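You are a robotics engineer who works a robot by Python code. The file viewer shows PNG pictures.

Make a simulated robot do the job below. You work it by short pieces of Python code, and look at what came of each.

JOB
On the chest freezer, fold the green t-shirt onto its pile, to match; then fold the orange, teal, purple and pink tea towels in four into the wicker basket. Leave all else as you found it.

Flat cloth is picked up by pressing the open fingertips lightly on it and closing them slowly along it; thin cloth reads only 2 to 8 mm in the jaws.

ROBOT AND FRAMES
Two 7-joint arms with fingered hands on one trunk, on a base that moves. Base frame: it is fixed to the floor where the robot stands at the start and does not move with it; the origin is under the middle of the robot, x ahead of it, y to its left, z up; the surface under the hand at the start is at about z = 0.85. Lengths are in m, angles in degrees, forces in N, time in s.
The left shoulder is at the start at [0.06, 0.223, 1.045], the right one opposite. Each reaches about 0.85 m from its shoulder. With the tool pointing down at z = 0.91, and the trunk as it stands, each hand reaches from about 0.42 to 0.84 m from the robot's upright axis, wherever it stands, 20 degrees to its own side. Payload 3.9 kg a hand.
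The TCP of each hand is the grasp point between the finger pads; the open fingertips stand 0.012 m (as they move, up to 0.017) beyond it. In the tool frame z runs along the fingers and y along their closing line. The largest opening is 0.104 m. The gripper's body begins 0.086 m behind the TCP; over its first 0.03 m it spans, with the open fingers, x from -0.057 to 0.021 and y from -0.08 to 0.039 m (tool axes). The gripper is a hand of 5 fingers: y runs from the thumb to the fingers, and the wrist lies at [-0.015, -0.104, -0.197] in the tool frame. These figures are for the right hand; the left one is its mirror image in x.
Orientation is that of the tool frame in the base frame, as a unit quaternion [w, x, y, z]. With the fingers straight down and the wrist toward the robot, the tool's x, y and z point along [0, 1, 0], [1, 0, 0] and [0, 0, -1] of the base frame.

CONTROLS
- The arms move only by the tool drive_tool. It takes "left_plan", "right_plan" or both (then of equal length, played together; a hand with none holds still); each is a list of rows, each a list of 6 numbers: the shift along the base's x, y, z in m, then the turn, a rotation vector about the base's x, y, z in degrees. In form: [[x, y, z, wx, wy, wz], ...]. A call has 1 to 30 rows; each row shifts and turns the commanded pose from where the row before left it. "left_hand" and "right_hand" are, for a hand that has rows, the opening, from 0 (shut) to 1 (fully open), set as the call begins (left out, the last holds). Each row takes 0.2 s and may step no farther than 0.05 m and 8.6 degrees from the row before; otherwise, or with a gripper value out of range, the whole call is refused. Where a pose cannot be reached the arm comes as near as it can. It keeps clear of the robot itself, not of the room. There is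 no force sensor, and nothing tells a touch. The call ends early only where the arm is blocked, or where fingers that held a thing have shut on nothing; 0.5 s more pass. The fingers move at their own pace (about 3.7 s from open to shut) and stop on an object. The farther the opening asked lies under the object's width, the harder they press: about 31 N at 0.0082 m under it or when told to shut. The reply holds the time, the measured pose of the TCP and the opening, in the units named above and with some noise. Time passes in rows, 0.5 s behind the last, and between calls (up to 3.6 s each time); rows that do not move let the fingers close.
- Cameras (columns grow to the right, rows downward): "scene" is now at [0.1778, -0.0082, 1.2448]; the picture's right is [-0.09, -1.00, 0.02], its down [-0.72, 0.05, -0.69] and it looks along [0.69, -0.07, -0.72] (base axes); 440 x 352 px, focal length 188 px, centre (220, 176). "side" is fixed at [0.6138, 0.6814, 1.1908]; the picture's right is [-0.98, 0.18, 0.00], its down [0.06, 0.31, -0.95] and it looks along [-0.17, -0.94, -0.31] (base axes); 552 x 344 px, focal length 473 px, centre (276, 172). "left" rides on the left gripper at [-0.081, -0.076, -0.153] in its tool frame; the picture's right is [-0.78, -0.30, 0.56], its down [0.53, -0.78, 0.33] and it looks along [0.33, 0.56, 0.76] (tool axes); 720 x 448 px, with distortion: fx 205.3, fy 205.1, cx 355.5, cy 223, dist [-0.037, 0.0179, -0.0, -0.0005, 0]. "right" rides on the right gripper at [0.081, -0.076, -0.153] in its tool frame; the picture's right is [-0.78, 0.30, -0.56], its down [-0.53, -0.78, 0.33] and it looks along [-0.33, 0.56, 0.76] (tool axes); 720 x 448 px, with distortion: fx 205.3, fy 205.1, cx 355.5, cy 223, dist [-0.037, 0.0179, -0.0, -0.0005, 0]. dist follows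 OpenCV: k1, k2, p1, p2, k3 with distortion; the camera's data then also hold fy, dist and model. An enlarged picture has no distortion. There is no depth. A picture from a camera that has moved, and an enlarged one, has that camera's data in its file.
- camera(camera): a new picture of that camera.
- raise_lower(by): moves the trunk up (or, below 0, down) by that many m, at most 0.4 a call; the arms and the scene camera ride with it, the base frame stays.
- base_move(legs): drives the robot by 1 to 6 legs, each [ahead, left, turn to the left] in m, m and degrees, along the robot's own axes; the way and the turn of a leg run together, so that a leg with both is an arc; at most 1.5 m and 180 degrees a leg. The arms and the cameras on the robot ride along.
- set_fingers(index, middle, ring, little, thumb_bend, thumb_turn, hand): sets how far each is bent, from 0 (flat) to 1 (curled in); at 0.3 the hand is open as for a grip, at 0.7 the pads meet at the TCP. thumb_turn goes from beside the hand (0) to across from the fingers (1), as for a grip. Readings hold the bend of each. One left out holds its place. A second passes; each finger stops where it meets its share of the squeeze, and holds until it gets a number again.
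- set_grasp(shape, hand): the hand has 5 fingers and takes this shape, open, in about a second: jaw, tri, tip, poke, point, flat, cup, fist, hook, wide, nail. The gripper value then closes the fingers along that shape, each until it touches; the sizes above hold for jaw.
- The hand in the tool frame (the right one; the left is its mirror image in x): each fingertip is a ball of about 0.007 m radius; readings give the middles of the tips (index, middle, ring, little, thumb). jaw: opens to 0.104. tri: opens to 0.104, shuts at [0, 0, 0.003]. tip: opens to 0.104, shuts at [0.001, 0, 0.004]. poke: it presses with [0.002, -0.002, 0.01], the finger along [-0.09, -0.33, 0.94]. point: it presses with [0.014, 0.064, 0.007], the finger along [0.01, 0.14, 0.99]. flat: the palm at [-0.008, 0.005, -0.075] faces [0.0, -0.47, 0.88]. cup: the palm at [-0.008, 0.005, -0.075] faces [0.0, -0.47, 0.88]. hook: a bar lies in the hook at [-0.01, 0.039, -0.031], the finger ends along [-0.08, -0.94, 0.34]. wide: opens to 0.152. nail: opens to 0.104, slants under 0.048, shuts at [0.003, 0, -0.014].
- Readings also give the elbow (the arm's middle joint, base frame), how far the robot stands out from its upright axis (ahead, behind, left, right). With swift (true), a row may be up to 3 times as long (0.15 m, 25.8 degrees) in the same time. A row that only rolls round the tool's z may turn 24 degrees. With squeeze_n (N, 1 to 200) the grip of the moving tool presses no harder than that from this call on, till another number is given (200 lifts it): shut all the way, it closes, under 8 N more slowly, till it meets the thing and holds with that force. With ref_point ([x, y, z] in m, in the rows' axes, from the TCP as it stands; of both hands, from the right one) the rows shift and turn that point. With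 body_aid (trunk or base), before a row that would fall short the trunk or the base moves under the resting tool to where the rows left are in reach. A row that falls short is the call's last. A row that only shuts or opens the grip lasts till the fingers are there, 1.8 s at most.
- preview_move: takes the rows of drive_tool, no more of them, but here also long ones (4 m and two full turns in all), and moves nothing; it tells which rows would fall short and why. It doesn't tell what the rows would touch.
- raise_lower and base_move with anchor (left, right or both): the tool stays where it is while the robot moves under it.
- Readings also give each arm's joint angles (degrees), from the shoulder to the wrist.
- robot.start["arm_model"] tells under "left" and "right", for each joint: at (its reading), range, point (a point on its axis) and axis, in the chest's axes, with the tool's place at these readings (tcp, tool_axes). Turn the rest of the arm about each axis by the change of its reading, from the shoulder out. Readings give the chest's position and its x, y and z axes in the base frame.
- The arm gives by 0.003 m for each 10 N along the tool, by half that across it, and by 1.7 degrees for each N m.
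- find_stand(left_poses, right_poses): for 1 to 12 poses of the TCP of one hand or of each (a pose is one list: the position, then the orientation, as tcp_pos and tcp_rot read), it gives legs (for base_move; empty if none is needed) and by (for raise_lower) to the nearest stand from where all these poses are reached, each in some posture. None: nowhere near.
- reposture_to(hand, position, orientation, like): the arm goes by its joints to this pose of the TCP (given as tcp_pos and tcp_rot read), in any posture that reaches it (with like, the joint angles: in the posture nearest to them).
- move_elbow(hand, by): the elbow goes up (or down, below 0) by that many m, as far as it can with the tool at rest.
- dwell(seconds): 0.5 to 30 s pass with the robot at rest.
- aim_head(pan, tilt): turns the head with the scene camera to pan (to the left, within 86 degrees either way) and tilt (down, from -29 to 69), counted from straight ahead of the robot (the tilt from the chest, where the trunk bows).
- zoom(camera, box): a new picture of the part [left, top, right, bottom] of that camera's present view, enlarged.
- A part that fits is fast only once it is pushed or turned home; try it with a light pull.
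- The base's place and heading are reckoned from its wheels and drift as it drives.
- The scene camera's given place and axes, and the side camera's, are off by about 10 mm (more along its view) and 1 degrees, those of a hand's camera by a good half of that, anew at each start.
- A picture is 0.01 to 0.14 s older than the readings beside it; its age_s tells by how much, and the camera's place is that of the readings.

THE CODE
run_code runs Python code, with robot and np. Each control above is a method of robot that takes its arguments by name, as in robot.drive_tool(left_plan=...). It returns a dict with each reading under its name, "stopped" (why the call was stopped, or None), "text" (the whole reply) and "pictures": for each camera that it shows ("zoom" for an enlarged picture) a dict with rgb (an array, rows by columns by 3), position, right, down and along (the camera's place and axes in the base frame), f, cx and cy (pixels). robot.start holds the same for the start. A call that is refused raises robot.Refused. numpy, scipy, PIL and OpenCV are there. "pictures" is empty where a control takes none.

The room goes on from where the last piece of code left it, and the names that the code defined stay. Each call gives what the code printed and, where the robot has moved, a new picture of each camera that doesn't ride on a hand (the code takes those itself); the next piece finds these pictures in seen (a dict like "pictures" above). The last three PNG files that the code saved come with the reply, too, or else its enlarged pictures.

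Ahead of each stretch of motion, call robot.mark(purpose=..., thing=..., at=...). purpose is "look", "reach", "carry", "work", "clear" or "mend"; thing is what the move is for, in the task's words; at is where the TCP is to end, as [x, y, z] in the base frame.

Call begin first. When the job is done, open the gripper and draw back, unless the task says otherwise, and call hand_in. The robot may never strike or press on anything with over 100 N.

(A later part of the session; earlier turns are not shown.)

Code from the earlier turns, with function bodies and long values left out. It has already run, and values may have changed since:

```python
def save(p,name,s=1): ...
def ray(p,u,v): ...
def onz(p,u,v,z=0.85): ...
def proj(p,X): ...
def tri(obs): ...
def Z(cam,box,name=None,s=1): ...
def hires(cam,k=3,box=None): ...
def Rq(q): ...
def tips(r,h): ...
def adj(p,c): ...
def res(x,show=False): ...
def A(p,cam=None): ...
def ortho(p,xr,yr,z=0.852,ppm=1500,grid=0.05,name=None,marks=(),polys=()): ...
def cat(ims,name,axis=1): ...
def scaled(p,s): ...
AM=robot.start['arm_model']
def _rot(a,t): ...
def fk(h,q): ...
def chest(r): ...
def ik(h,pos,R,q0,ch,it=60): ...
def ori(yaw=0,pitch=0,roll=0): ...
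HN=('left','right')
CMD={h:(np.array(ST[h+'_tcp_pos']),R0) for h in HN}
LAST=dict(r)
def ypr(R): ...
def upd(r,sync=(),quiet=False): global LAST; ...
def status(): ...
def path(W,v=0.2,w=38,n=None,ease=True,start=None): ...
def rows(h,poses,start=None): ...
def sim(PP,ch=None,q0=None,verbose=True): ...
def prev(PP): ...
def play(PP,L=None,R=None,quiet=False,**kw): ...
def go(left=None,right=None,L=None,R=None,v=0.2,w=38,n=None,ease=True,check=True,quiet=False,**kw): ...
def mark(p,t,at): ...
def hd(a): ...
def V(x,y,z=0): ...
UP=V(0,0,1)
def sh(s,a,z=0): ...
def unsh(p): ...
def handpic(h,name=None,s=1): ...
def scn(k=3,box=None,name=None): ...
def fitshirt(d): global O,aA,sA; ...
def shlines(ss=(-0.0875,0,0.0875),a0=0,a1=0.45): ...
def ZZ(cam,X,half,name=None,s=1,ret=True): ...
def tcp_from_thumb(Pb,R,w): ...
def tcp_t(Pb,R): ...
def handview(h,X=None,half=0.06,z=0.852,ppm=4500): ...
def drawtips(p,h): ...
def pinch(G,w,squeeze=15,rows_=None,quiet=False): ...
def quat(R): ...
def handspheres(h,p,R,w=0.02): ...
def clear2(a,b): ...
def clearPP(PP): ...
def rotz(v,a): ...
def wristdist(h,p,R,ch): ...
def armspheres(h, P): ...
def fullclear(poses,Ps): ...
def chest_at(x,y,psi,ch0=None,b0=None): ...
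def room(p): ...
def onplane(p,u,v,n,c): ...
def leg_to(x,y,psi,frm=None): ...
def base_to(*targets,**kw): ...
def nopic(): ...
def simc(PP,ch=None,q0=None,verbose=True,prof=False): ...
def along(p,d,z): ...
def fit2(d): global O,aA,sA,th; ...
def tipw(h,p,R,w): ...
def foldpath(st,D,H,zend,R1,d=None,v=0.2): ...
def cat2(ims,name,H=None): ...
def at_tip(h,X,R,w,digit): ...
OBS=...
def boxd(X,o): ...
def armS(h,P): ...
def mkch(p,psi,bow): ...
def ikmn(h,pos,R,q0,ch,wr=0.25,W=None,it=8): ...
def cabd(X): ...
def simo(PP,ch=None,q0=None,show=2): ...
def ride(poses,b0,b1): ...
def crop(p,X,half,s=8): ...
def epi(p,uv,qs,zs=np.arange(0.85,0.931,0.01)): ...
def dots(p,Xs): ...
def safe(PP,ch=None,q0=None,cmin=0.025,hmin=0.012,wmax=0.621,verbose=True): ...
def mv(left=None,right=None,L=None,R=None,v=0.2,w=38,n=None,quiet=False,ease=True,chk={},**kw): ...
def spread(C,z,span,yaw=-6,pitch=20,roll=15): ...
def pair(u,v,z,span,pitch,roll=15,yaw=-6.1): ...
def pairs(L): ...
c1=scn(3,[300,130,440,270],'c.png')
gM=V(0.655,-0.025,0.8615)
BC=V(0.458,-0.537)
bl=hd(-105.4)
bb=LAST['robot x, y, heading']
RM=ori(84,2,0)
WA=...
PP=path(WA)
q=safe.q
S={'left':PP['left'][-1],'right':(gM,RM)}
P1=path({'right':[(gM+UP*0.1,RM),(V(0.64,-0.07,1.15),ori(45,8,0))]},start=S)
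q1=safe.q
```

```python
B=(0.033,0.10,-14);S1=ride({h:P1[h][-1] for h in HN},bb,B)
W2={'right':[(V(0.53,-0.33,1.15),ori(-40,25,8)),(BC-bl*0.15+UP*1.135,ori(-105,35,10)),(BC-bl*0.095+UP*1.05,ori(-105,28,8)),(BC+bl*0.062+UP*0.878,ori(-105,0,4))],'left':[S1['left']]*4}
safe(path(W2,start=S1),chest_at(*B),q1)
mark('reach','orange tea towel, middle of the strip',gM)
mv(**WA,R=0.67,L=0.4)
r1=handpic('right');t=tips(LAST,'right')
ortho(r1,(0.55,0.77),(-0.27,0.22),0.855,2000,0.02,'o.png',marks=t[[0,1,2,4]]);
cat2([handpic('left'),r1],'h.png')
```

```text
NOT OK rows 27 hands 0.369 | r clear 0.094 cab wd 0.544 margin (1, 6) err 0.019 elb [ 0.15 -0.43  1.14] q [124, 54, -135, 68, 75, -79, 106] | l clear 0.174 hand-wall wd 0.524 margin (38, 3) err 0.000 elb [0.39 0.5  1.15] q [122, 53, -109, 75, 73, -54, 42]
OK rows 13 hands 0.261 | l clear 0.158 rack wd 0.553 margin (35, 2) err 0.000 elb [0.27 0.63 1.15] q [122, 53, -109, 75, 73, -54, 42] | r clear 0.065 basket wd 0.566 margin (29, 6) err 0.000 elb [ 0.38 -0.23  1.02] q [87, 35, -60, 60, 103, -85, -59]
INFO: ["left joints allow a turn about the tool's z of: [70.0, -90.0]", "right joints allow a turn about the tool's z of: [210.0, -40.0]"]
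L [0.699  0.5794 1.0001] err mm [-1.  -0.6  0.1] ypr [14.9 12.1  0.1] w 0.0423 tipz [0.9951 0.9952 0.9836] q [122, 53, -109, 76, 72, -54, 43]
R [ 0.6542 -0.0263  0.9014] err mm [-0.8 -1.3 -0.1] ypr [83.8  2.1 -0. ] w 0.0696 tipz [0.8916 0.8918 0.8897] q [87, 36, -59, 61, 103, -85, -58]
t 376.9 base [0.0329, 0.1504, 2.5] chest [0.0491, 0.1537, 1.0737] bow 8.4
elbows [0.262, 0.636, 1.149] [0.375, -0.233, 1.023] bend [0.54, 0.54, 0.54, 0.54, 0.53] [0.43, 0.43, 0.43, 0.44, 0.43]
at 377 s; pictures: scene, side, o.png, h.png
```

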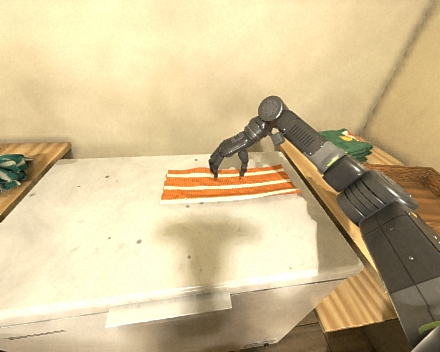

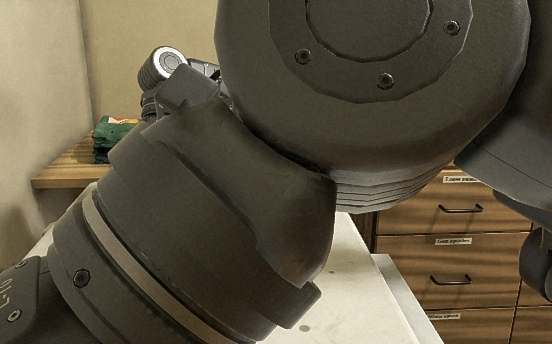

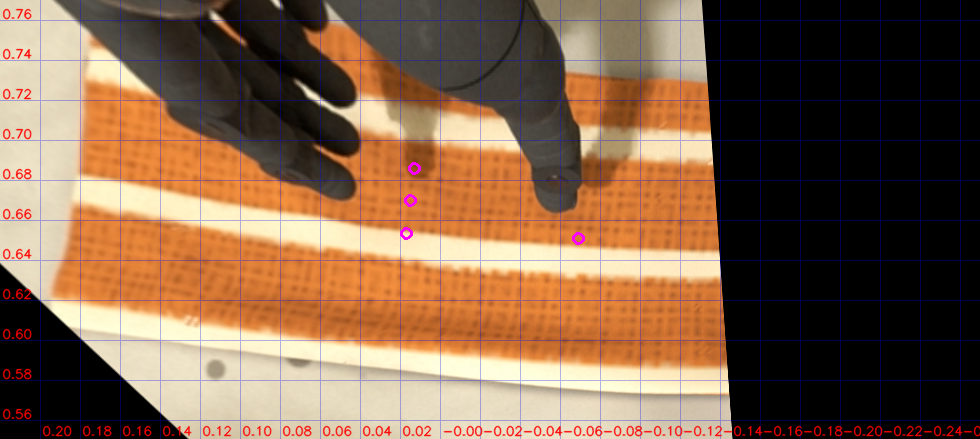

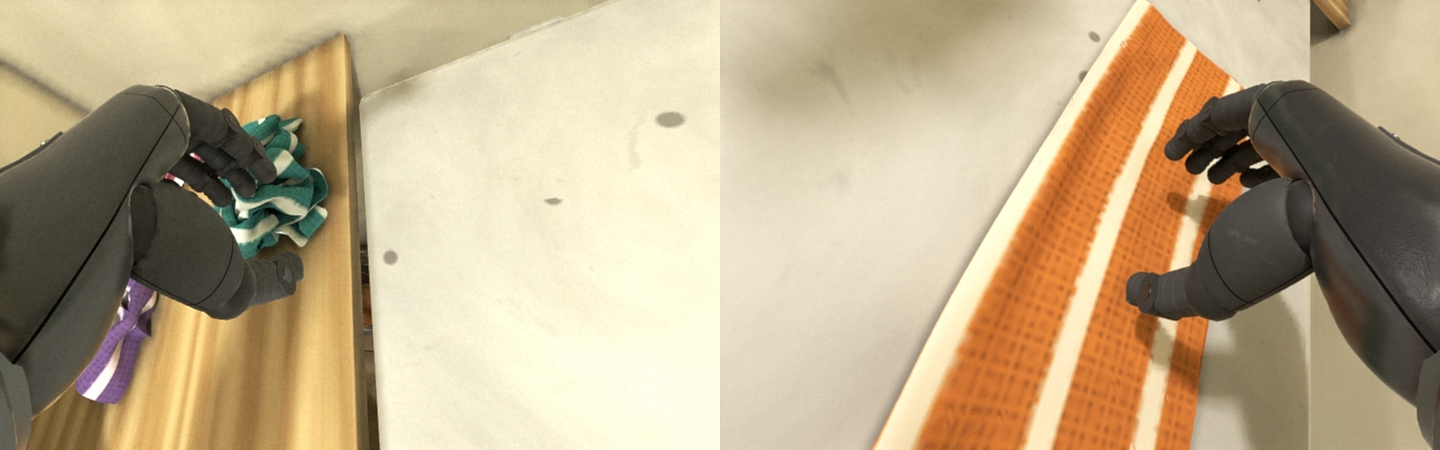

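```python
gM=V(0.658,-0.025,0.8615)
mv(right=[(gM,RM)],v=0.08)
pinch({'right':V(0,0,0)},0.07,squeeze=25);print(LAST['right_bend'])
cat2([ZZ('right',gM,0.08),ZZ('scene',gM,0.07,None,1.5)],'d.png',600)
```

```text
OK rows 4 hands 0.463 | r clear 0.079 basket wd 0.569 margin (30, 6) err 0.000 elb [ 0.38 -0.23  1.01] q [83, 34, -60, 59, 102, -82, -62]
INFO: ["right joints allow a turn about the tool's z of: [210.0, -40.0]"]
L [0.6985 0.5796 0.9997] err mm [-1.5 -0.4 -0.3] ypr [14.9 12.1  0.1] w 0.0423 tipz [0.9947 0.9948 0.9832] q [122, 53, -109, 76, 72, -54, 43]
R [ 0.6571 -0.0257  0.8637] err mm [-0.9 -0.7  2.2] ypr [83.8  2.  -0.1] w 0.0696 tipz [0.8538 0.8541 0.8521] q [83, 35, -59, 60, 102, -82, -61]
t 378.3 base [0.0329, 0.1504, 2.5] chest [0.0482, 0.1541, 1.0738] bow 8.4
elbows [0.262, 0.636, 1.149] [0.374, -0.23, 1.005] bend [0.54, 0.54, 0.54, 0.54, 0.53] [0.43, 0.43, 0.43, 0.44, 0.43]
INFO: ["right joints allow a turn about the tool's z of: [210.0, -40.0]"]
L [0.6987 0.5795 0.9997] err mm [-1.3 -0.5 -0.3] ypr [14.9 12.1  0.1] w 0.0423 tipz [0.9947 0.9948 0.9832] q [122, 53, -109, 76, 72, -54, 43]
R [ 0.6576 -0.0251  0.8643] err mm [-0.4 -0.1  2.8] ypr [83.8  2.3 -0.2] w 0.0 tipz [0.8531 0.8522 0.8535] q [83, 35, -59, 60, 102, -82, -61]
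t 384.4 base [0.0329, 0.1505, 2.5] chest [0.0484, 0.1541, 1.0737] bow 8.4
[0.7, 0.71, 0.72, 0.72, 0.67, 1.0]
at 384 s; pictures: scene, side, d.png
```

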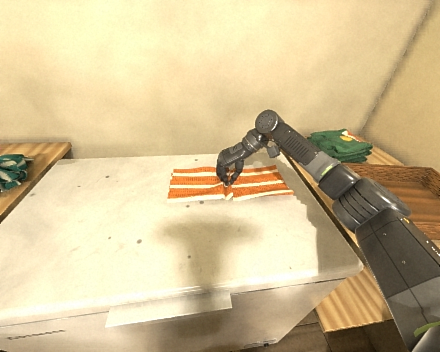

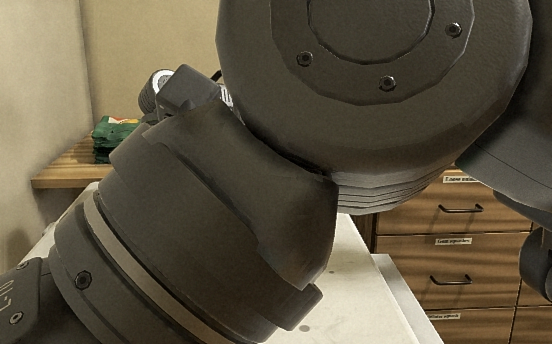

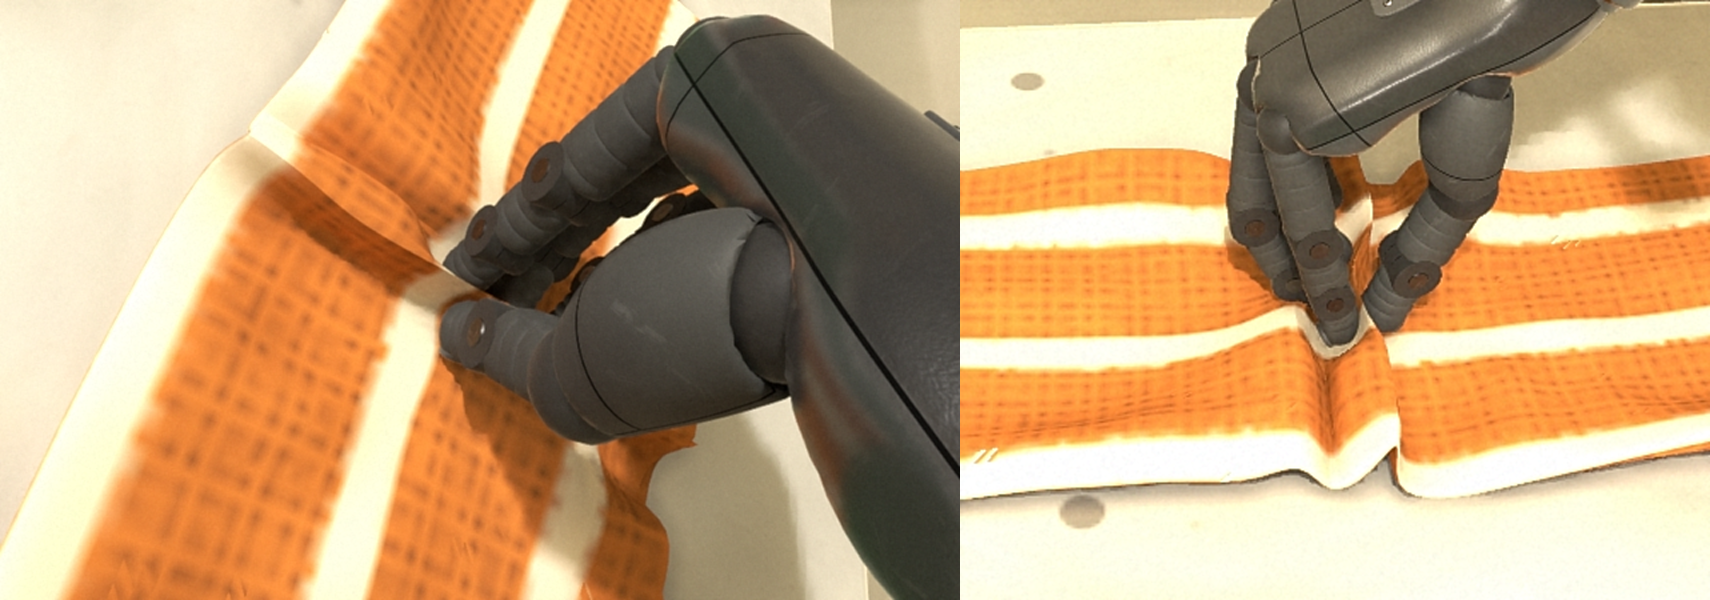

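```python
mark('work','orange tea towel, second fold',(0.65,-0.04,1.13))
mv(right=[(gM+UP*0.1,RM),(V(0.65,-0.035,1.13),ori(78,5,0))],v=0.12)
cat2([ZZ('scene',V(0.65,-0.035,1.02),0.14,None,1.7),ZZ('right',V(0.65,-0.035,1.04),0.12)],'d.png',600)
save(handpic('left'),'l.png')
```

```text
OK rows 13 hands 0.433 | r clear 0.082 basket wd 0.605 margin (13, 6) err 0.000 elb [ 0.39 -0.19  1.15] q [112, 27, -57, 41, 105, -102, -50]
INFO: ["right joints allow a turn about the tool's z of: [170.0, -10.0]"]
L [0.6994 0.579  0.9998] err mm [-0.6 -1.  -0.2] ypr [14.9 12.1  0.1] w 0.0423 tipz [0.9948 0.9949 0.9833] q [122, 53, -109, 76, 72, -54, 43]
R [ 0.6496 -0.0363  1.1297] err mm [-0.4 -1.3 -0.3] ypr [78.2  5.2  0.3] w 0.0 tipz [1.1186 1.1176 1.1183] q [113, 28, -58, 42, 106, -102, -50]
t 387.6 base [0.0329, 0.1504, 2.5] chest [0.0496, 0.1537, 1.0724] bow 8.5
elbows [0.262, 0.6359, 1.148] [0.386, -0.195, 1.152] bend [0.54, 0.54, 0.54, 0.54, 0.53] [0.7, 0.71, 0.72, 0.72, 0.67]
at 389 s; pictures: scene, side, d.png, l.png
```

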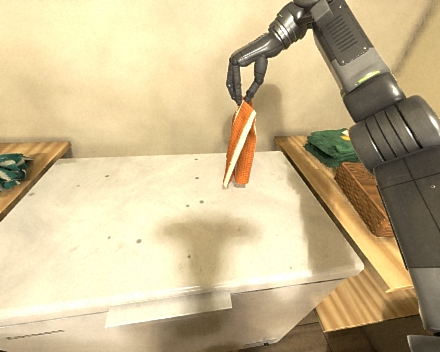

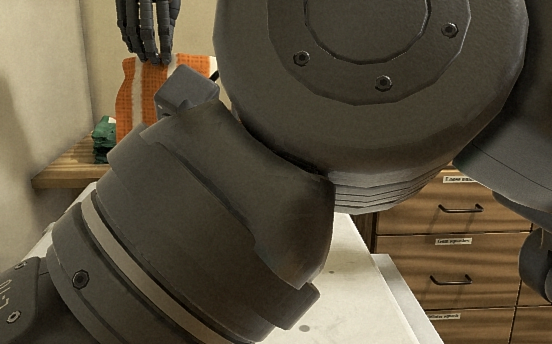

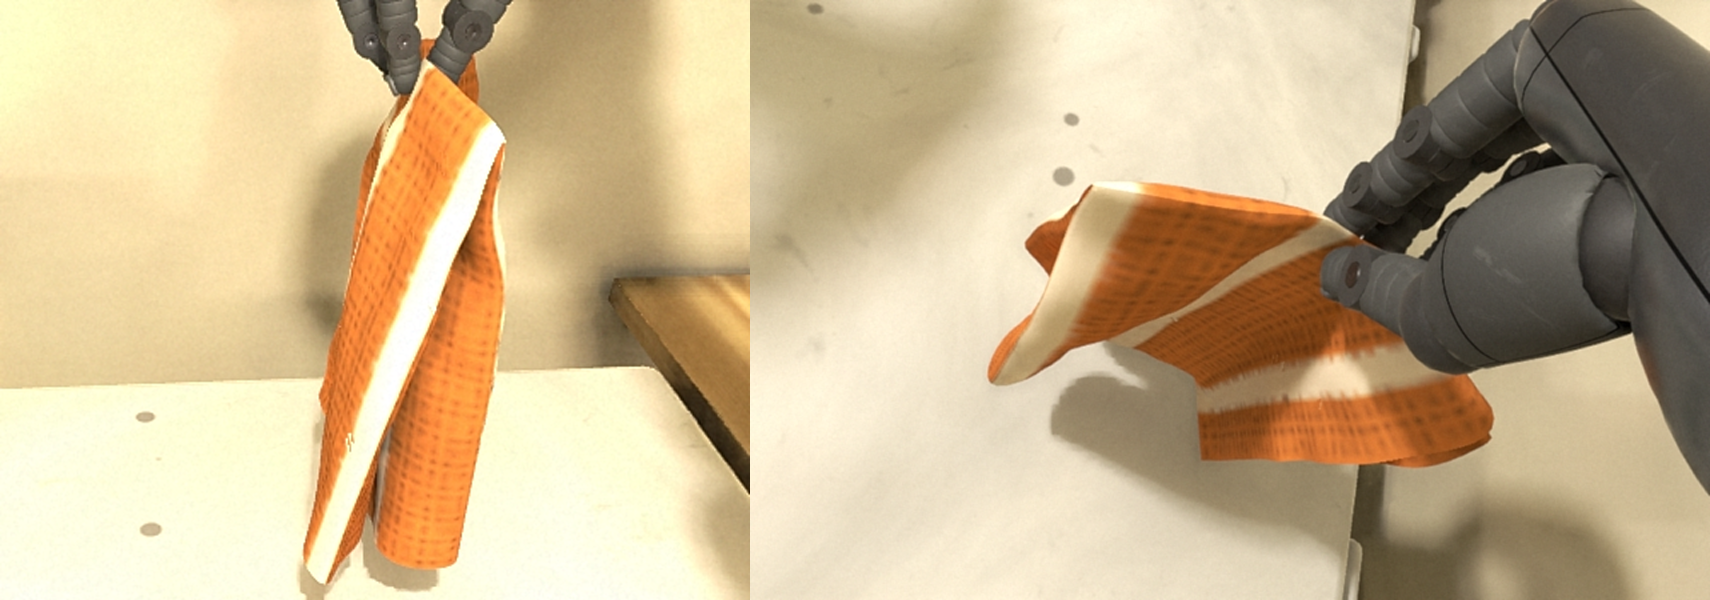

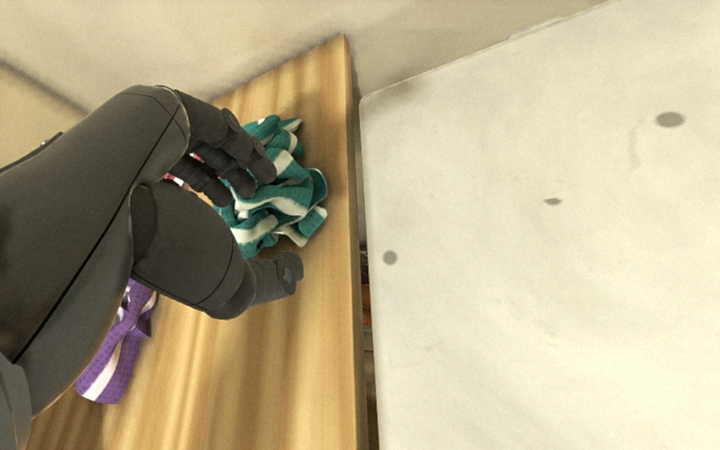

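```python
import inspect
print(OBS)
status()
```

```text
{'basket': (array([ 0.458, -0.537,  0.   ]), -15.4, (0.125, 0.157), 0.925), 'top': (array([0.6676, 0.1298, 0.    ]), -6.1, (0.32, 0.95), 0.85), 'pile': (array([ 0.765, -0.545,  0.   ]), 5, (0.09, 0.115), 0.885), 'bowls': (array([-0.1181, -0.5405, -0.    ]), -6.1, (0.17, 0.08), 0.89), 'dresser': (array([-0.2605, -0.5555, -0.    ]), -6.1, (0.39, 0.2), 0.82), 'rack': (array([-0.1289,  1.0899,  0.    ]), -6.1, (0.6, 0.185), 2.0), 'wall': (array([ 1.1634, -0.1243,  0.    ]), -6.1, (0.2, 3), 3.0)}
L [0.6994 0.579  0.9998] err mm [-0.6 -1.  -0.2] ypr [14.9 12.1  0.1] w 0.0423 tipz [0.9948 0.9949 0.9833] q [122, 53, -109, 76, 72, -54, 43]
R [ 0.6496 -0.0363  1.1297] err mm [-0.4 -1.3 -0.3] ypr [78.2  5.2  0.3] w 0.0 tipz [1.1186 1.1176 1.1183] q [113, 28, -58, 42, 106, -102, -50]
t 387.6 base [0.0329, 0.1504, 2.5] chest [0.0496, 0.1537, 1.0724] bow 8.5
at 389 s; pictures: none, as the robot has not moved
```

```python
p=scn(3,None,'s.png')
ps=A(hires('side',2));save(ps,'side.png')
save(handpic('right'),'r.png')
```

```text
at 389 s; pictures: s.png, side.png, r.png
```

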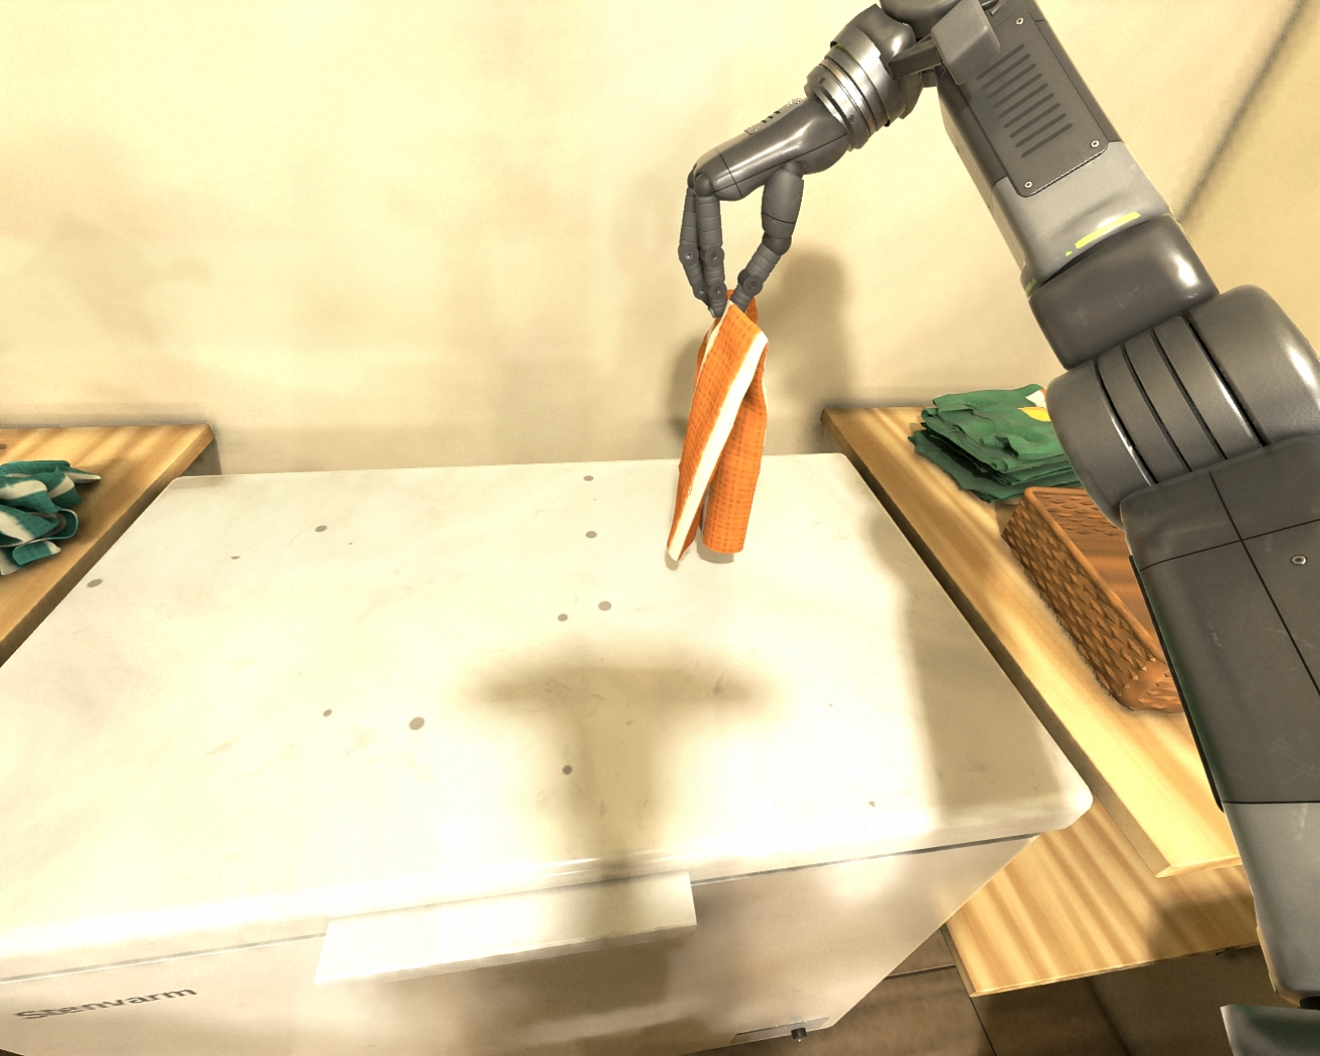

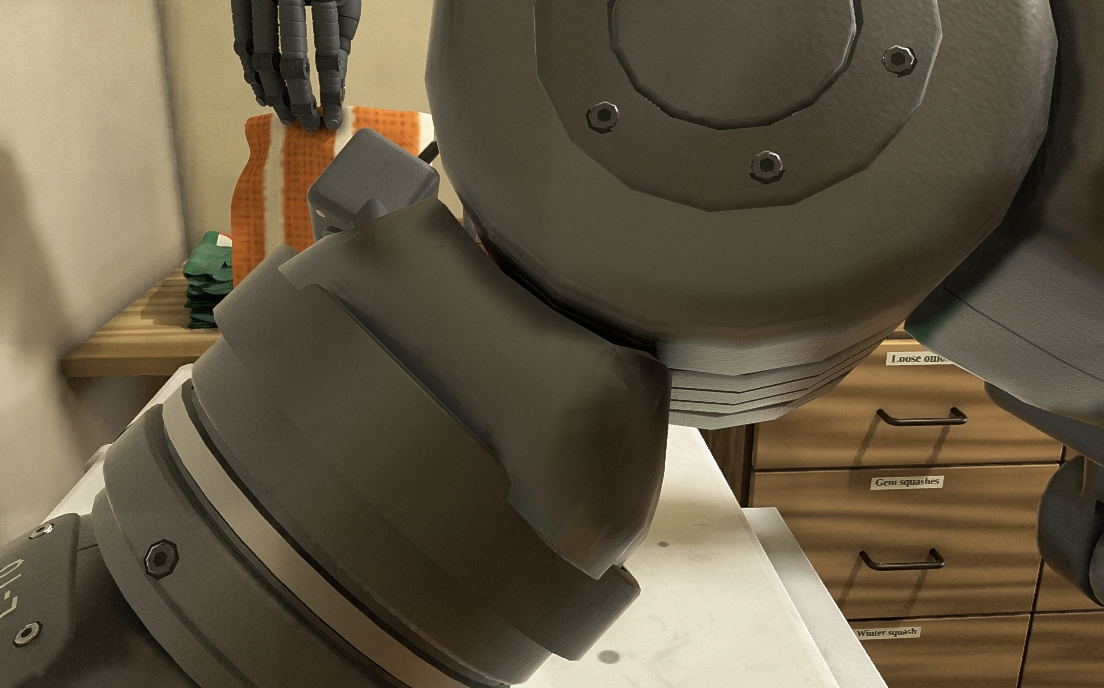

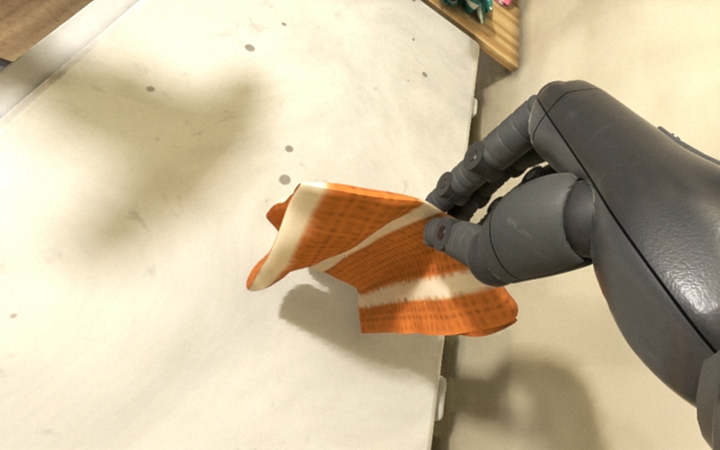

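```python
def endway(zf=0.878,yaw=-105,p=0,r=4):
    return [(BC-bl*0.105+UP*1.125,ori(yaw,p,r)),(BC-bl*0.085+UP*1.05,ori(yaw,p,r)),(BC-bl*0.02+UP*0.96,ori(yaw,p,r)),(BC+bl*0.062+UP*zf,ori(yaw,0,4))]
b0=LAST['robot x, y, heading']
for bt in [None,(0.033,0.10,-14),(0.033,0.05,-20),(0.04,0.0,-25)]:
    print('base',bt)
    if bt is None: st=dict(CMD);ch=chest(LAST)
    else: st=ride(CMD,b0,bt);ch=chest_at(*bt)
    y0=ypr(st['right'][1])[0];p0=st['right'][0]
    for pit,rol in [(0,0),(-10,0),(0,10),(-10,10),(0,-10)]:
        E=endway(p=pit,r=rol);p1=E[0][0]
        W=[(p0+(p1-p0)*f,ori(y0+(-105-y0)*f,pit*min(1,2*f),rol*min(1,2*f))) for f in (0.25,0.5,0.75)]+E
        sv=dict(CMD);CMD.update(st)
        PP=path({'right':W},0.2,38)
        print(pit,rol,end=' ');safe(PP,ch=ch)
        CMD.update(sv)
```

```text
base None
0 0 NOT OK rows 33 hands 0.448 | r clear 0.097 basket wd 0.596 margin (1, 3) err 0.018 elb [ 0.15 -0.39  1.09] q [148, 83, -146, 69, 60, -83, 95]
-10 0 NOT OK rows 33 hands 0.447 | r clear 0.097 basket wd 0.597 margin (1, 3) err 0.012 elb [ 0.15 -0.39  1.09] q [148, 83, -146, 69, 60, -83, 95]
0 10 NOT OK rows 33 hands 0.448 | r clear 0.097 basket wd 0.597 margin (1, 6) err 0.027 elb [ 0.15 -0.39  1.09] q [143, 84, -140, 69, 59, -84, 94]
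-10 10 NOT OK rows 34 hands 0.447 | r clear 0.097 basket wd 0.598 margin (1, 6) err 0.019 elb [ 0.15 -0.39  1.09] q [141, 84, -137, 69, 58, -84, 94]
0 -10 NOT OK rows 33 hands 0.447 | r clear 0.097 basket wd 0.595 margin (1, 3) err 0.013 elb [ 0.15 -0.39  1.09] q [148, 83, -146, 69, 60, -83, 95]
base (0.033, 0.1, -14)
0 0 NOT OK rows 31 hands 0.444 | r clear 0.088 cab wd 0.598 margin (1, 6) err 0.007 elb [ 0.15 -0.43  1.12] q [118, 57, -122, 68, 68, -83, 104]
-10 0 NOT OK rows 31 hands 0.444 | r clear 0.087 cab wd 0.599 margin (1, 6) err 0.007 elb [ 0.15 -0.43  1.12] q [117, 57, -120, 68, 67, -84, 104]
0 10 NOT OK rows 31 hands 0.444 | r clear 0.084 cab wd 0.599 margin (1, 6) err 0.008 elb [ 0.14 -0.43  1.11] q [113, 58, -113, 68, 64, -86, 103]
-10 10 NOT OK rows 31 hands 0.444 | r clear 0.081 cab wd 0.600 margin (1, 6) err 0.006 elb [ 0.14 -0.43  1.1 ] q [110, 59, -108, 68, 62, -88, 102]
0 -10 NOT OK rows 31 hands 0.444 | r clear 0.094 cab wd 0.599 margin (1, 6) err 0.008 elb [ 0.15 -0.42  1.14] q [123, 55, -133, 68, 74, -79, 106]
base (0.033, 0.05, -20)
0 0 NOT OK rows 30 hands 0.432 | r clear 0.051 cab wd 0.598 margin (1, 6) err 0.006 elb [ 0.14 -0.47  1.13] q [118, 47, -123, 72, 72, -85, 112]
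-10 0 NOT OK rows 30 hands 0.441 | r clear 0.049 cab wd 0.599 margin (1, 6) err 0.006 elb [ 0.14 -0.47  1.13] q [116, 47, -120, 72, 70, -86, 111]
0 10 NOT OK rows 30 hands 0.442 | r clear 0.045 cab wd 0.599 margin (1, 6) err 0.005 elb [ 0.14 -0.47  1.12] q [112, 48, -113, 72, 66, -89, 110]
-10 10 NOT OK rows 31 hands 0.441 | r clear 0.043 cab wd 0.600 margin (1, 6) err 0.005 elb [ 0.14 -0.47  1.11] q [110, 49, -108, 72, 64, -91, 109]
0 -10 NOT OK rows 30 hands 0.404 | r clear 0.063 cab wd 0.604 margin (1, 6) err 0.010 elb [ 0.15 -0.46  1.16] q [124, 43, -135, 72, 79, -79, 113]
base (0.04, 0.0, -25)
0 0 NOT OK rows 30 hands 0.351 | r clear 0.017 cab wd 0.597 margin (1, 6) err 0.005 elb [ 0.15 -0.5   1.15] q [119, 38, -125, 77, 76, -86, 119]
-10 0 NOT OK rows 30 hands 0.390 | r clear 0.014 cab wd 0.599 margin (1, 6) err 0.005 elb [ 0.15 -0.5   1.14] q [117, 39, -121, 77, 74, -88, 118]
0 10 NOT OK rows 30 hands 0.362 | r clear 0.008 cab wd 0.599 margin (1, 6) err 0.004 elb [ 0.14 -0.51  1.13] q [114, 40, -115, 77, 70, -91, 117]
-10 10 NOT OK rows 30 hands 0.405 | r clear 0.005 cab wd 0.600 margin (1, 6) err 0.003 elb [ 0.14 -0.51  1.12] q [111, 41, -110, 77, 67, -93, 117]
0 -10 NOT OK rows 30 hands 0.342 | r clear 0.019 cab wd 0.603 margin (1, 6) err 0.009 elb [ 0.16 -0.48  1.19] q [126, 32, -139, 77, 86, -78, 120]
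at 389 s; pictures: none, as the robot has not moved
```

```python
print(AM['right']['lim'].tolist())
def qtrace(h,PP,ch=None,q0=None,step=2):
    ch=ch or chest(LAST);q=np.array(q0 if q0 is not None else LAST[h+'_joint angles'],float)
    for i,ps in enumerate(PP[h]):
        q,e,a,Ps=ikmn(h,*ps,q,ch,it=14)
        if i%step==step-1 or i==len(PP[h])-1: print(i,ps[0].round(3),ypr(ps[1]).round(0),q.round().astype(int).tolist(),'e',round(e,3),round(a,1),'elb',Ps[3].round(2),'wd',round(wristdist(h,*ps,ch),3))
E=endway();p0=CMD['right'][0];p1=E[0][0]
W=[(p0+(p1-p0)*f,ori(78+(-105-78)*f,0,0)) for f in (0.25,0.5,0.75)]+E
qtrace('right',path({'right':W}))
import time;t=time.time();safe(path({'right':W}));print(time.time()-t)
```

```text
[[-66.0, 170.0], [-23.0, 147.0], [-147.0, 147.0], [14.0, 144.0], [-164.0, 164.0], [-115.0, 115.0], [-172.0, 172.0]]
1 [ 0.64 -0.06  1.13] [67.  4.  0.] [111, 35, -58, 54, 103, -97, -36] e 0.0 0.0 elb [ 0.37 -0.23  1.14] wd 0.58
3 [ 0.626 -0.092  1.129] [52.  2.  0.] [111, 43, -60, 65, 99, -94, -21] e 0.0 0.0 elb [ 0.35 -0.27  1.13] wd 0.552
5 [ 0.613 -0.125  1.129] [37.  0.  0.] [113, 49, -62, 74, 94, -93, -6] e 0.0 0.0 elb [ 0.32 -0.3   1.13] wd 0.528
7 [ 0.6   -0.158  1.128] [22. -0.  0.] [114, 55, -64, 81, 88, -93, 8] e 0.0 0.0 elb [ 0.3  -0.32  1.13] wd 0.506
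9 [ 0.586 -0.191  1.128] [ 7. -0.  0.] [116, 59, -65, 86, 82, -96, 21] e 0.0 0.0 elb [ 0.28 -0.33  1.13] wd 0.489
11 [ 0.572 -0.224  1.128] [-8. -0.  0.] [117, 62, -67, 89, 76, -100, 33] e 0.0 0.0 elb [ 0.27 -0.34  1.13] wd 0.477
13 [ 0.559 -0.257  1.127] [-24.  -0.   0.] [119, 64, -69, 91, 70, -105, 43] e 0.0 0.0 elb [ 0.26 -0.35  1.13] wd 0.471
15 [ 0.545 -0.29   1.127] [-39.  -0.   0.] [120, 65, -70, 91, 64, -111, 53] e 0.0 0.0 elb [ 0.25 -0.35  1.13] wd 0.472
17 [ 0.532 -0.323  1.126] [-54.  -0.   0.] [125, 66, -77, 89, 61, -114, 62] e 0.006 1.6 elb [ 0.24 -0.35  1.14] wd 0.478
19 [ 0.518 -0.357  1.126] [-69.   0.   1.] [137, 67, -94, 86, 62, -114, 72] e 0.011 2.8 elb [ 0.23 -0.36  1.16] wd 0.488
21 [ 0.502 -0.393  1.126] [-84.   0.   2.] [149, 66, -112, 82, 64, -114, 83] e 0.011 2.8 elb [ 0.21 -0.36  1.18] wd 0.502
23 [ 0.49  -0.425  1.125] [-99.   0.   3.] [159, 63, -129, 76, 69, -114, 93] e 0.007 1.8 elb [ 0.2  -0.35  1.2 ] wd 0.522
25 [ 0.483 -0.447  1.086] [-105.   -0.    4.] [160, 65, -137, 77, 70, -113, 100] e 0.0 0.0 elb [ 0.19 -0.36  1.19] wd 0.517
27 [ 0.474 -0.478  1.009] [-105.   -0.    4.] [158, 74, -140, 82, 65, -107, 102] e 0.0 0.0 elb [ 0.18 -0.38  1.15] wd 0.502
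29 [ 0.46  -0.528  0.947] [-105.   -0.    4.] [156, 80, -143, 79, 60, -98, 99] e 0.0 0.0 elb [ 0.16 -0.39  1.11] wd 0.511
31 [ 0.446 -0.582  0.891] [-105.   -0.    4.] [151, 83, -146, 71, 59, -87, 96] e 0.0 0.0 elb [ 0.15 -0.39  1.1 ] wd 0.535
32 [ 0.442 -0.597  0.878] [-105.   -0.    4.] [148, 83, -146, 69, 60, -83, 95] e 0.0 0.0 elb [ 0.15 -0.39  1.09] wd 0.543
NOT OK rows 33 hands 0.448 | r clear 0.097 basket wd 0.596 margin (1, 3) err 0.017 elb [ 0.15 -0.39  1.09] q [148, 83, -146, 69, 60, -83, 95]
0.31902575492858887
at 389 s; pictures: none, as the robot has not moved
```

```python
from scipy.optimize import minimize
def simcost(h,PP,ch,q0,mg0=7,wd0=0.605,obs=True):
    q=np.array(q0,float);c=0;lim=AM[h]['lim']
    for i,ps in enumerate(PP):
        q,e,a,Ps=ikmn(h,*ps,q,ch,it=3)
        mg=np.minimum(q-lim[:,0],lim[:,1]-q)
        c+=(np.maximum(0,mg0-mg)**2).sum()*0.01+(e+a*0.002)*30+max(0,wristdist(h,*ps,ch)-wd0)*30
        if obs and i%3==0:
            S_=armS(h,Ps);d=min(min(boxd(S_,o).min() for o in OBS.values()),cabd(S_));c+=max(0,0.05-d)*60
    return c,q
def cmaes(f,x0,sig,iters=25,pop=16,seed=0):
    rng=np.random.default_rng(seed);m=np.array(x0,float);s=np.array(sig,float);best=(f(m),m.copy())
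    for it in range(iters):
        X=m+s*rng.standard_normal((pop,len(m)));F=np.array([f(x) for x in X]);o=np.argsort(F)[:pop//4]
        if F[o[0]]<best[0]: best=(F[o[0]],X[o[0]].copy())
        w=np.log(len(o)+.5)-np.log(np.arange(1,len(o)+1));w/=w.sum()
        s=0.75*s+0.25*np.sqrt(w@(X[o]-m)**2);m=w@X[o]
    return best
def carryW(x,st,zf=0.878):
    y0=ypr(st[1])[0];p0=st[0];E=endway(zf,p=x[6],r=x[7]);p1=E[0][0]
    W=[]
    for f,k in ((0.33,0),(0.66,2)):
        W.append((p0+(p1-p0)*f+V(x[k],x[k+1],0),ori(y0+(-105-y0)*f,x[4]*f/0.66,x[5]*f/0.66)))
    E[0]=(E[0][0]+V(x[8],0,0),E[0][1])
    return W+E
ch=chest(LAST);q0=LAST['right_joint angles']
def f(x):
    PP=path({'right':carryW(x,CMD['right'])},n=24)['right'][::2]
    c,q=simcost('right',PP,ch,q0)
    P=np.array([p[0] for p in PP])
    return c+np.linalg.norm(np.diff(P,axis=0),axis=1).sum()+2e-4*(x[4:8]**2).sum()+50*x[8]**2
t=time.time();best=cmaes(f,[0.08,-0.05,0.1,-0.08,0,0,0,0,0],[.04,.04,.04,.04,8,8,8,8,.01],iters=22);print(time.time()-t,best[0],best[1].round(3))
PP=path({'right':carryW(best[1],CMD['right'])});qtrace('right',PP);safe(PP)
```

```text
8.117160558700562 1.0669333814311246 [ 0.041  0.067  0.009 -0.072 -2.075  3.28  -6.984 38.517  0.016]
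1 [ 0.649 -0.038  1.13 ] [67.  4.  1.] [112, 32, -59, 51, 103, -96, -36] e 0.0 0.0 elb [ 0.38 -0.22  1.14] wd 0.586
3 [ 0.647 -0.05   1.129] [51.  3.  2.] [112, 37, -61, 61, 98, -91, -19] e 0.0 0.0 elb [ 0.37 -0.24  1.14] wd 0.563
5 [ 0.643 -0.07   1.129] [36.  1.  2.] [113, 41, -64, 68, 92, -89, -3] e 0.0 0.0 elb [ 0.35 -0.26  1.14] wd 0.544
7 [ 0.638 -0.094  1.128] [21. -1.  2.] [115, 44, -67, 73, 86, -91, 12] e 0.0 0.0 elb [ 0.34 -0.27  1.15] wd 0.529
9 [ 0.628 -0.136  1.128] [ 6. -1.  2.] [117, 49, -69, 78, 81, -93, 25] e 0.0 0.0 elb [ 0.32 -0.29  1.15] wd 0.515
11 [ 0.604 -0.217  1.128] [-9. -1.  2.] [118, 57, -70, 81, 76, -97, 32] e 0.0 0.0 elb [ 0.29 -0.33  1.14] wd 0.506
13 [ 0.577 -0.304  1.127] [-24.  -2.   3.] [120, 65, -71, 80, 71, -101, 36] e 0.0 0.0 elb [ 0.25 -0.35  1.13] wd 0.509
15 [ 0.554 -0.365  1.127] [-39.  -2.   3.] [122, 68, -72, 78, 64, -104, 42] e 0.0 0.0 elb [ 0.24 -0.36  1.13] wd 0.516
17 [ 0.541 -0.387  1.126] [-53.  -0.   9.] [122, 72, -72, 82, 61, -105, 55] e 0.0 0.0 elb [ 0.22 -0.37  1.12] wd 0.502
19 [ 0.532 -0.401  1.126] [-66.   1.  17.] [121, 76, -71, 87, 58, -105, 70] e 0.0 0.0 elb [ 0.2  -0.38  1.11] wd 0.485
21 [ 0.524 -0.411  1.126] [-79.  -0.  24.] [120, 79, -71, 91, 55, -106, 85] e 0.0 0.0 elb [ 0.19 -0.38  1.1 ] wd 0.469
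23 [ 0.515 -0.422  1.126] [-92.  -3.  32.] [119, 81, -71, 95, 52, -108, 101] e 0.0 0.0 elb [ 0.18 -0.39  1.1 ] wd 0.455
25 [ 0.502 -0.435  1.125] [-105.   -7.   38.] [118, 82, -71, 98, 50, -111, 116] e 0.0 0.0 elb [ 0.17 -0.39  1.09] wd 0.444
27 [ 0.481 -0.454  1.053] [-105.   -7.   39.] [111, 93, -75, 106, 52, -100, 122] e 0.0 0.0 elb [ 0.11 -0.4   1.07] wd 0.411
29 [ 0.468 -0.498  0.984] [-105.   -7.   39.] [106, 101, -83, 105, 50, -85, 124] e 0.0 0.0 elb [ 0.07 -0.39  1.06] wd 0.415
31 [ 0.457 -0.539  0.934] [-105.   -5.   30.] [103, 100, -86, 96, 52, -81, 116] e 0.0 0.0 elb [ 0.07 -0.4   1.07] wd 0.452
33 [ 0.448 -0.574  0.896] [-105.   -2.   15.] [100, 93, -88, 81, 53, -85, 102] e 0.0 0.0 elb [ 0.12 -0.4   1.07] wd 0.505
35 [ 0.442 -0.597  0.878] [-105.   -0.    4.] [99, 86, -89, 69, 52, -88, 92] e 0.0 0.0 elb [ 0.15 -0.39  1.07] wd 0.543
OK rows 36 hands 0.440 | r clear 0.096 basket wd 0.598 margin (4, 6) err 0.000 elb [ 0.15 -0.39  1.07] q [99, 86, -89, 69, 52, -88, 92]
at 389 s; pictures: none, as the robot has not moved
```

```python
res={}
for bt in [(0.033,0.15,2.5),(0.033,0.15,-12),(0.033,0.15,-22),(0.033,0.10,-15)]:
    st=ride(CMD,b0,bt);ch=chest_at(*bt)
    def f(x):
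        PP=path({'right':carryW(x,st['right'])},n=24,start=st)['right'][::2]
        c,q=simcost('right',PP,ch,q0,mg0=5)
        P=np.array([p[0] for p in PP])
        return c+np.linalg.norm(np.diff(P,axis=0),axis=1).sum()+1e-3*(x[4:8]**2).sum()+50*x[8]**2
    best=cmaes(f,[0.08,-0.05,0.1,-0.08,0,0,0,0,0],[.04,.04,.04,.04,8,8,8,8,.01],iters=25);print(bt,round(best[0],3),best[1].round(3))
    res[bt]=best[1]
    sv=dict(CMD);CMD.update(st);PP=path({'right':carryW(best[1],st['right'])});safe(PP,ch=ch);CMD.update(sv)
```

```text
(0.033, 0.15, 2.5) 1.775 [ 0.105  0.014  0.16   0.096 -2.101  1.994 -4.662 27.741  0.044]
OK rows 35 hands 0.449 | r clear 0.096 basket wd 0.604 margin (1, 6) err 0.002 elb [ 0.15 -0.39  1.07] q [105, 86, -96, 69, 53, -87, 92]
(0.033, 0.15, -12) 0.916 [ 0.041  0.046  0.069  0.122 -3.406  0.578 -3.981 11.758  0.048]
OK rows 32 hands 0.421 | r clear 0.096 basket wd 0.600 margin (1, 6) err 0.000 elb [ 0.16 -0.38  1.07] q [99, 61, -90, 57, 53, -87, 91]
(0.033, 0.15, -22) 0.513 [ 0.01  -0.028  0.003 -0.041 -0.15  -0.012 -3.963  5.953  0.012]
OK rows 30 hands 0.445 | r clear 0.095 basket wd 0.610 margin (3, 6) err 0.000 elb [ 0.17 -0.36  1.07] q [98, 41, -86, 41, 51, -84, 86]
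(0.033, 0.1, -15) 1.121 [ 0.077  0.053  0.088  0.099 -3.7    0.412 -6.273 16.868  0.045]
OK rows 32 hands 0.388 | r clear 0.074 cab wd 0.603 margin (1, 6) err 0.000 elb [ 0.14 -0.44  1.07] q [101, 58, -92, 67, 54, -92, 99]
at 389 s; pictures: none, as the robot has not moved
```

```python
bt=(0.033,0.135,-23)
print(LAST['left_elbow'],LAST['right_elbow'])
st=ride(CMD,b0,bt);print(st['left'][0],st['right'][0])
mark('carry','orange tea towel',BC+bl*0.062+UP*0.878)
base_to(bt)
p=scn(3,None,'s.png')
```

```text
[0.262, 0.6359, 1.148] [0.386, -0.195, 1.152]
[0.8201 0.2356 1.    ] [ 0.5102 -0.298   1.13  ]
L [0.8174 0.2428 0.9995] err mm [0. 0. 0.] ypr [-10.   12.1   0.1] w 0.0423 tipz [0.9945 0.9945 0.983 ] q [122, 53, -109, 76, 72, -54, 43]
R [ 0.5123 -0.2936  1.1295] err mm [0. 0. 0.] ypr [53.1  5.   0.3] w 0.0 tipz [1.1184 1.1174 1.1182] q [113, 28, -58, 42, 106, -102, -50]
t 391.5 base [0.0342, 0.1354, -22.5] chest [0.0488, 0.1319, 1.0724] bow 8.5
at 394 s; pictures: scene, side, s.png
```

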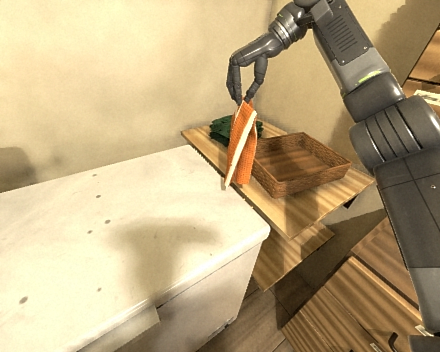

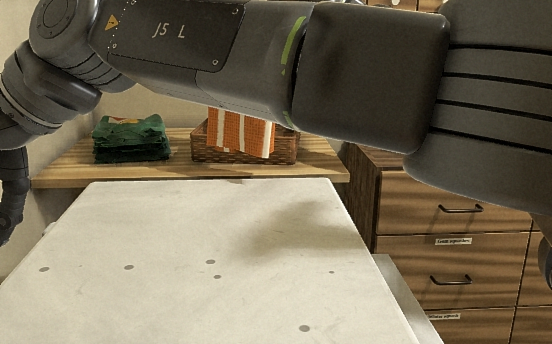

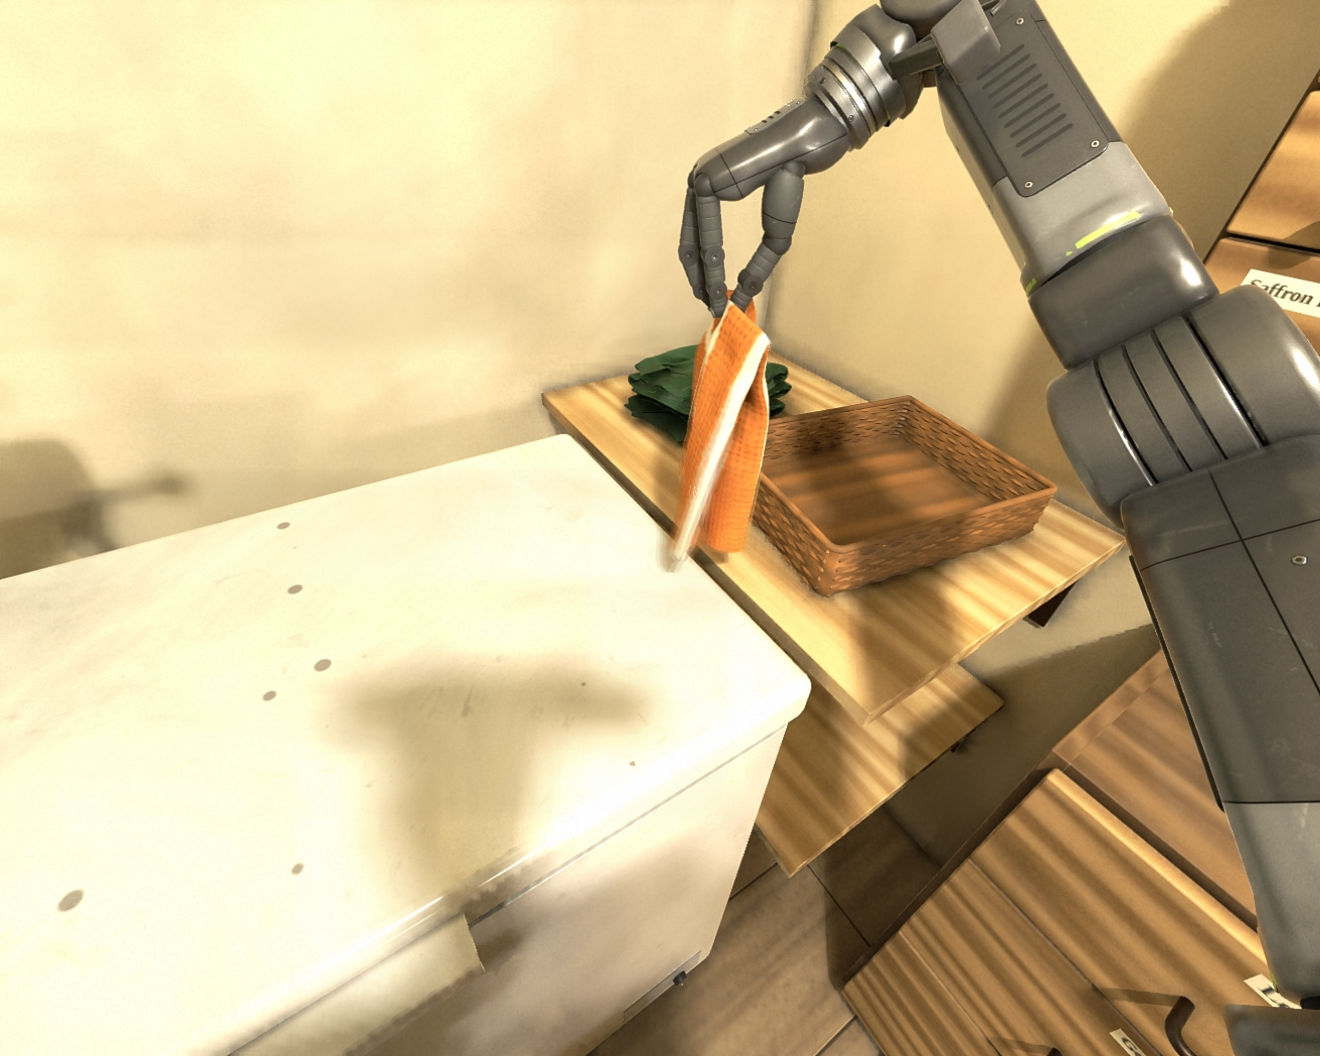

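```python
for nm,uv in dict(nearL=(835,552),nearR=(1056,488),farR=(910,396)).items(): print(nm,onz(p,*uv,0.92).round(3))
bs=np.cross(UP,bl)
def rect(c,a,b,z): return [c+bl*a*i+bs*b*j+UP*z for i,j in ((1,1),(1,-1),(-1,-1),(-1,1),(1,1))]
im=ortho(p,(0.25,0.7),(-0.78,-0.3),0.92,1800,0.05,'o.png',polys=[rect(BC,0.1525,0.12,0)])
pr=handpic('right');save(pr,'r.png')
ZZ('side',CMD['right'][0]-UP*0.12,0.12,'z.png');
```

```text
nearL [ 0.381 -0.355  0.92 ]
nearR [ 0.303 -0.658  0.92 ]
farR [ 0.536 -0.724  0.92 ]
at 395 s; pictures: o.png, r.png, z.png
```

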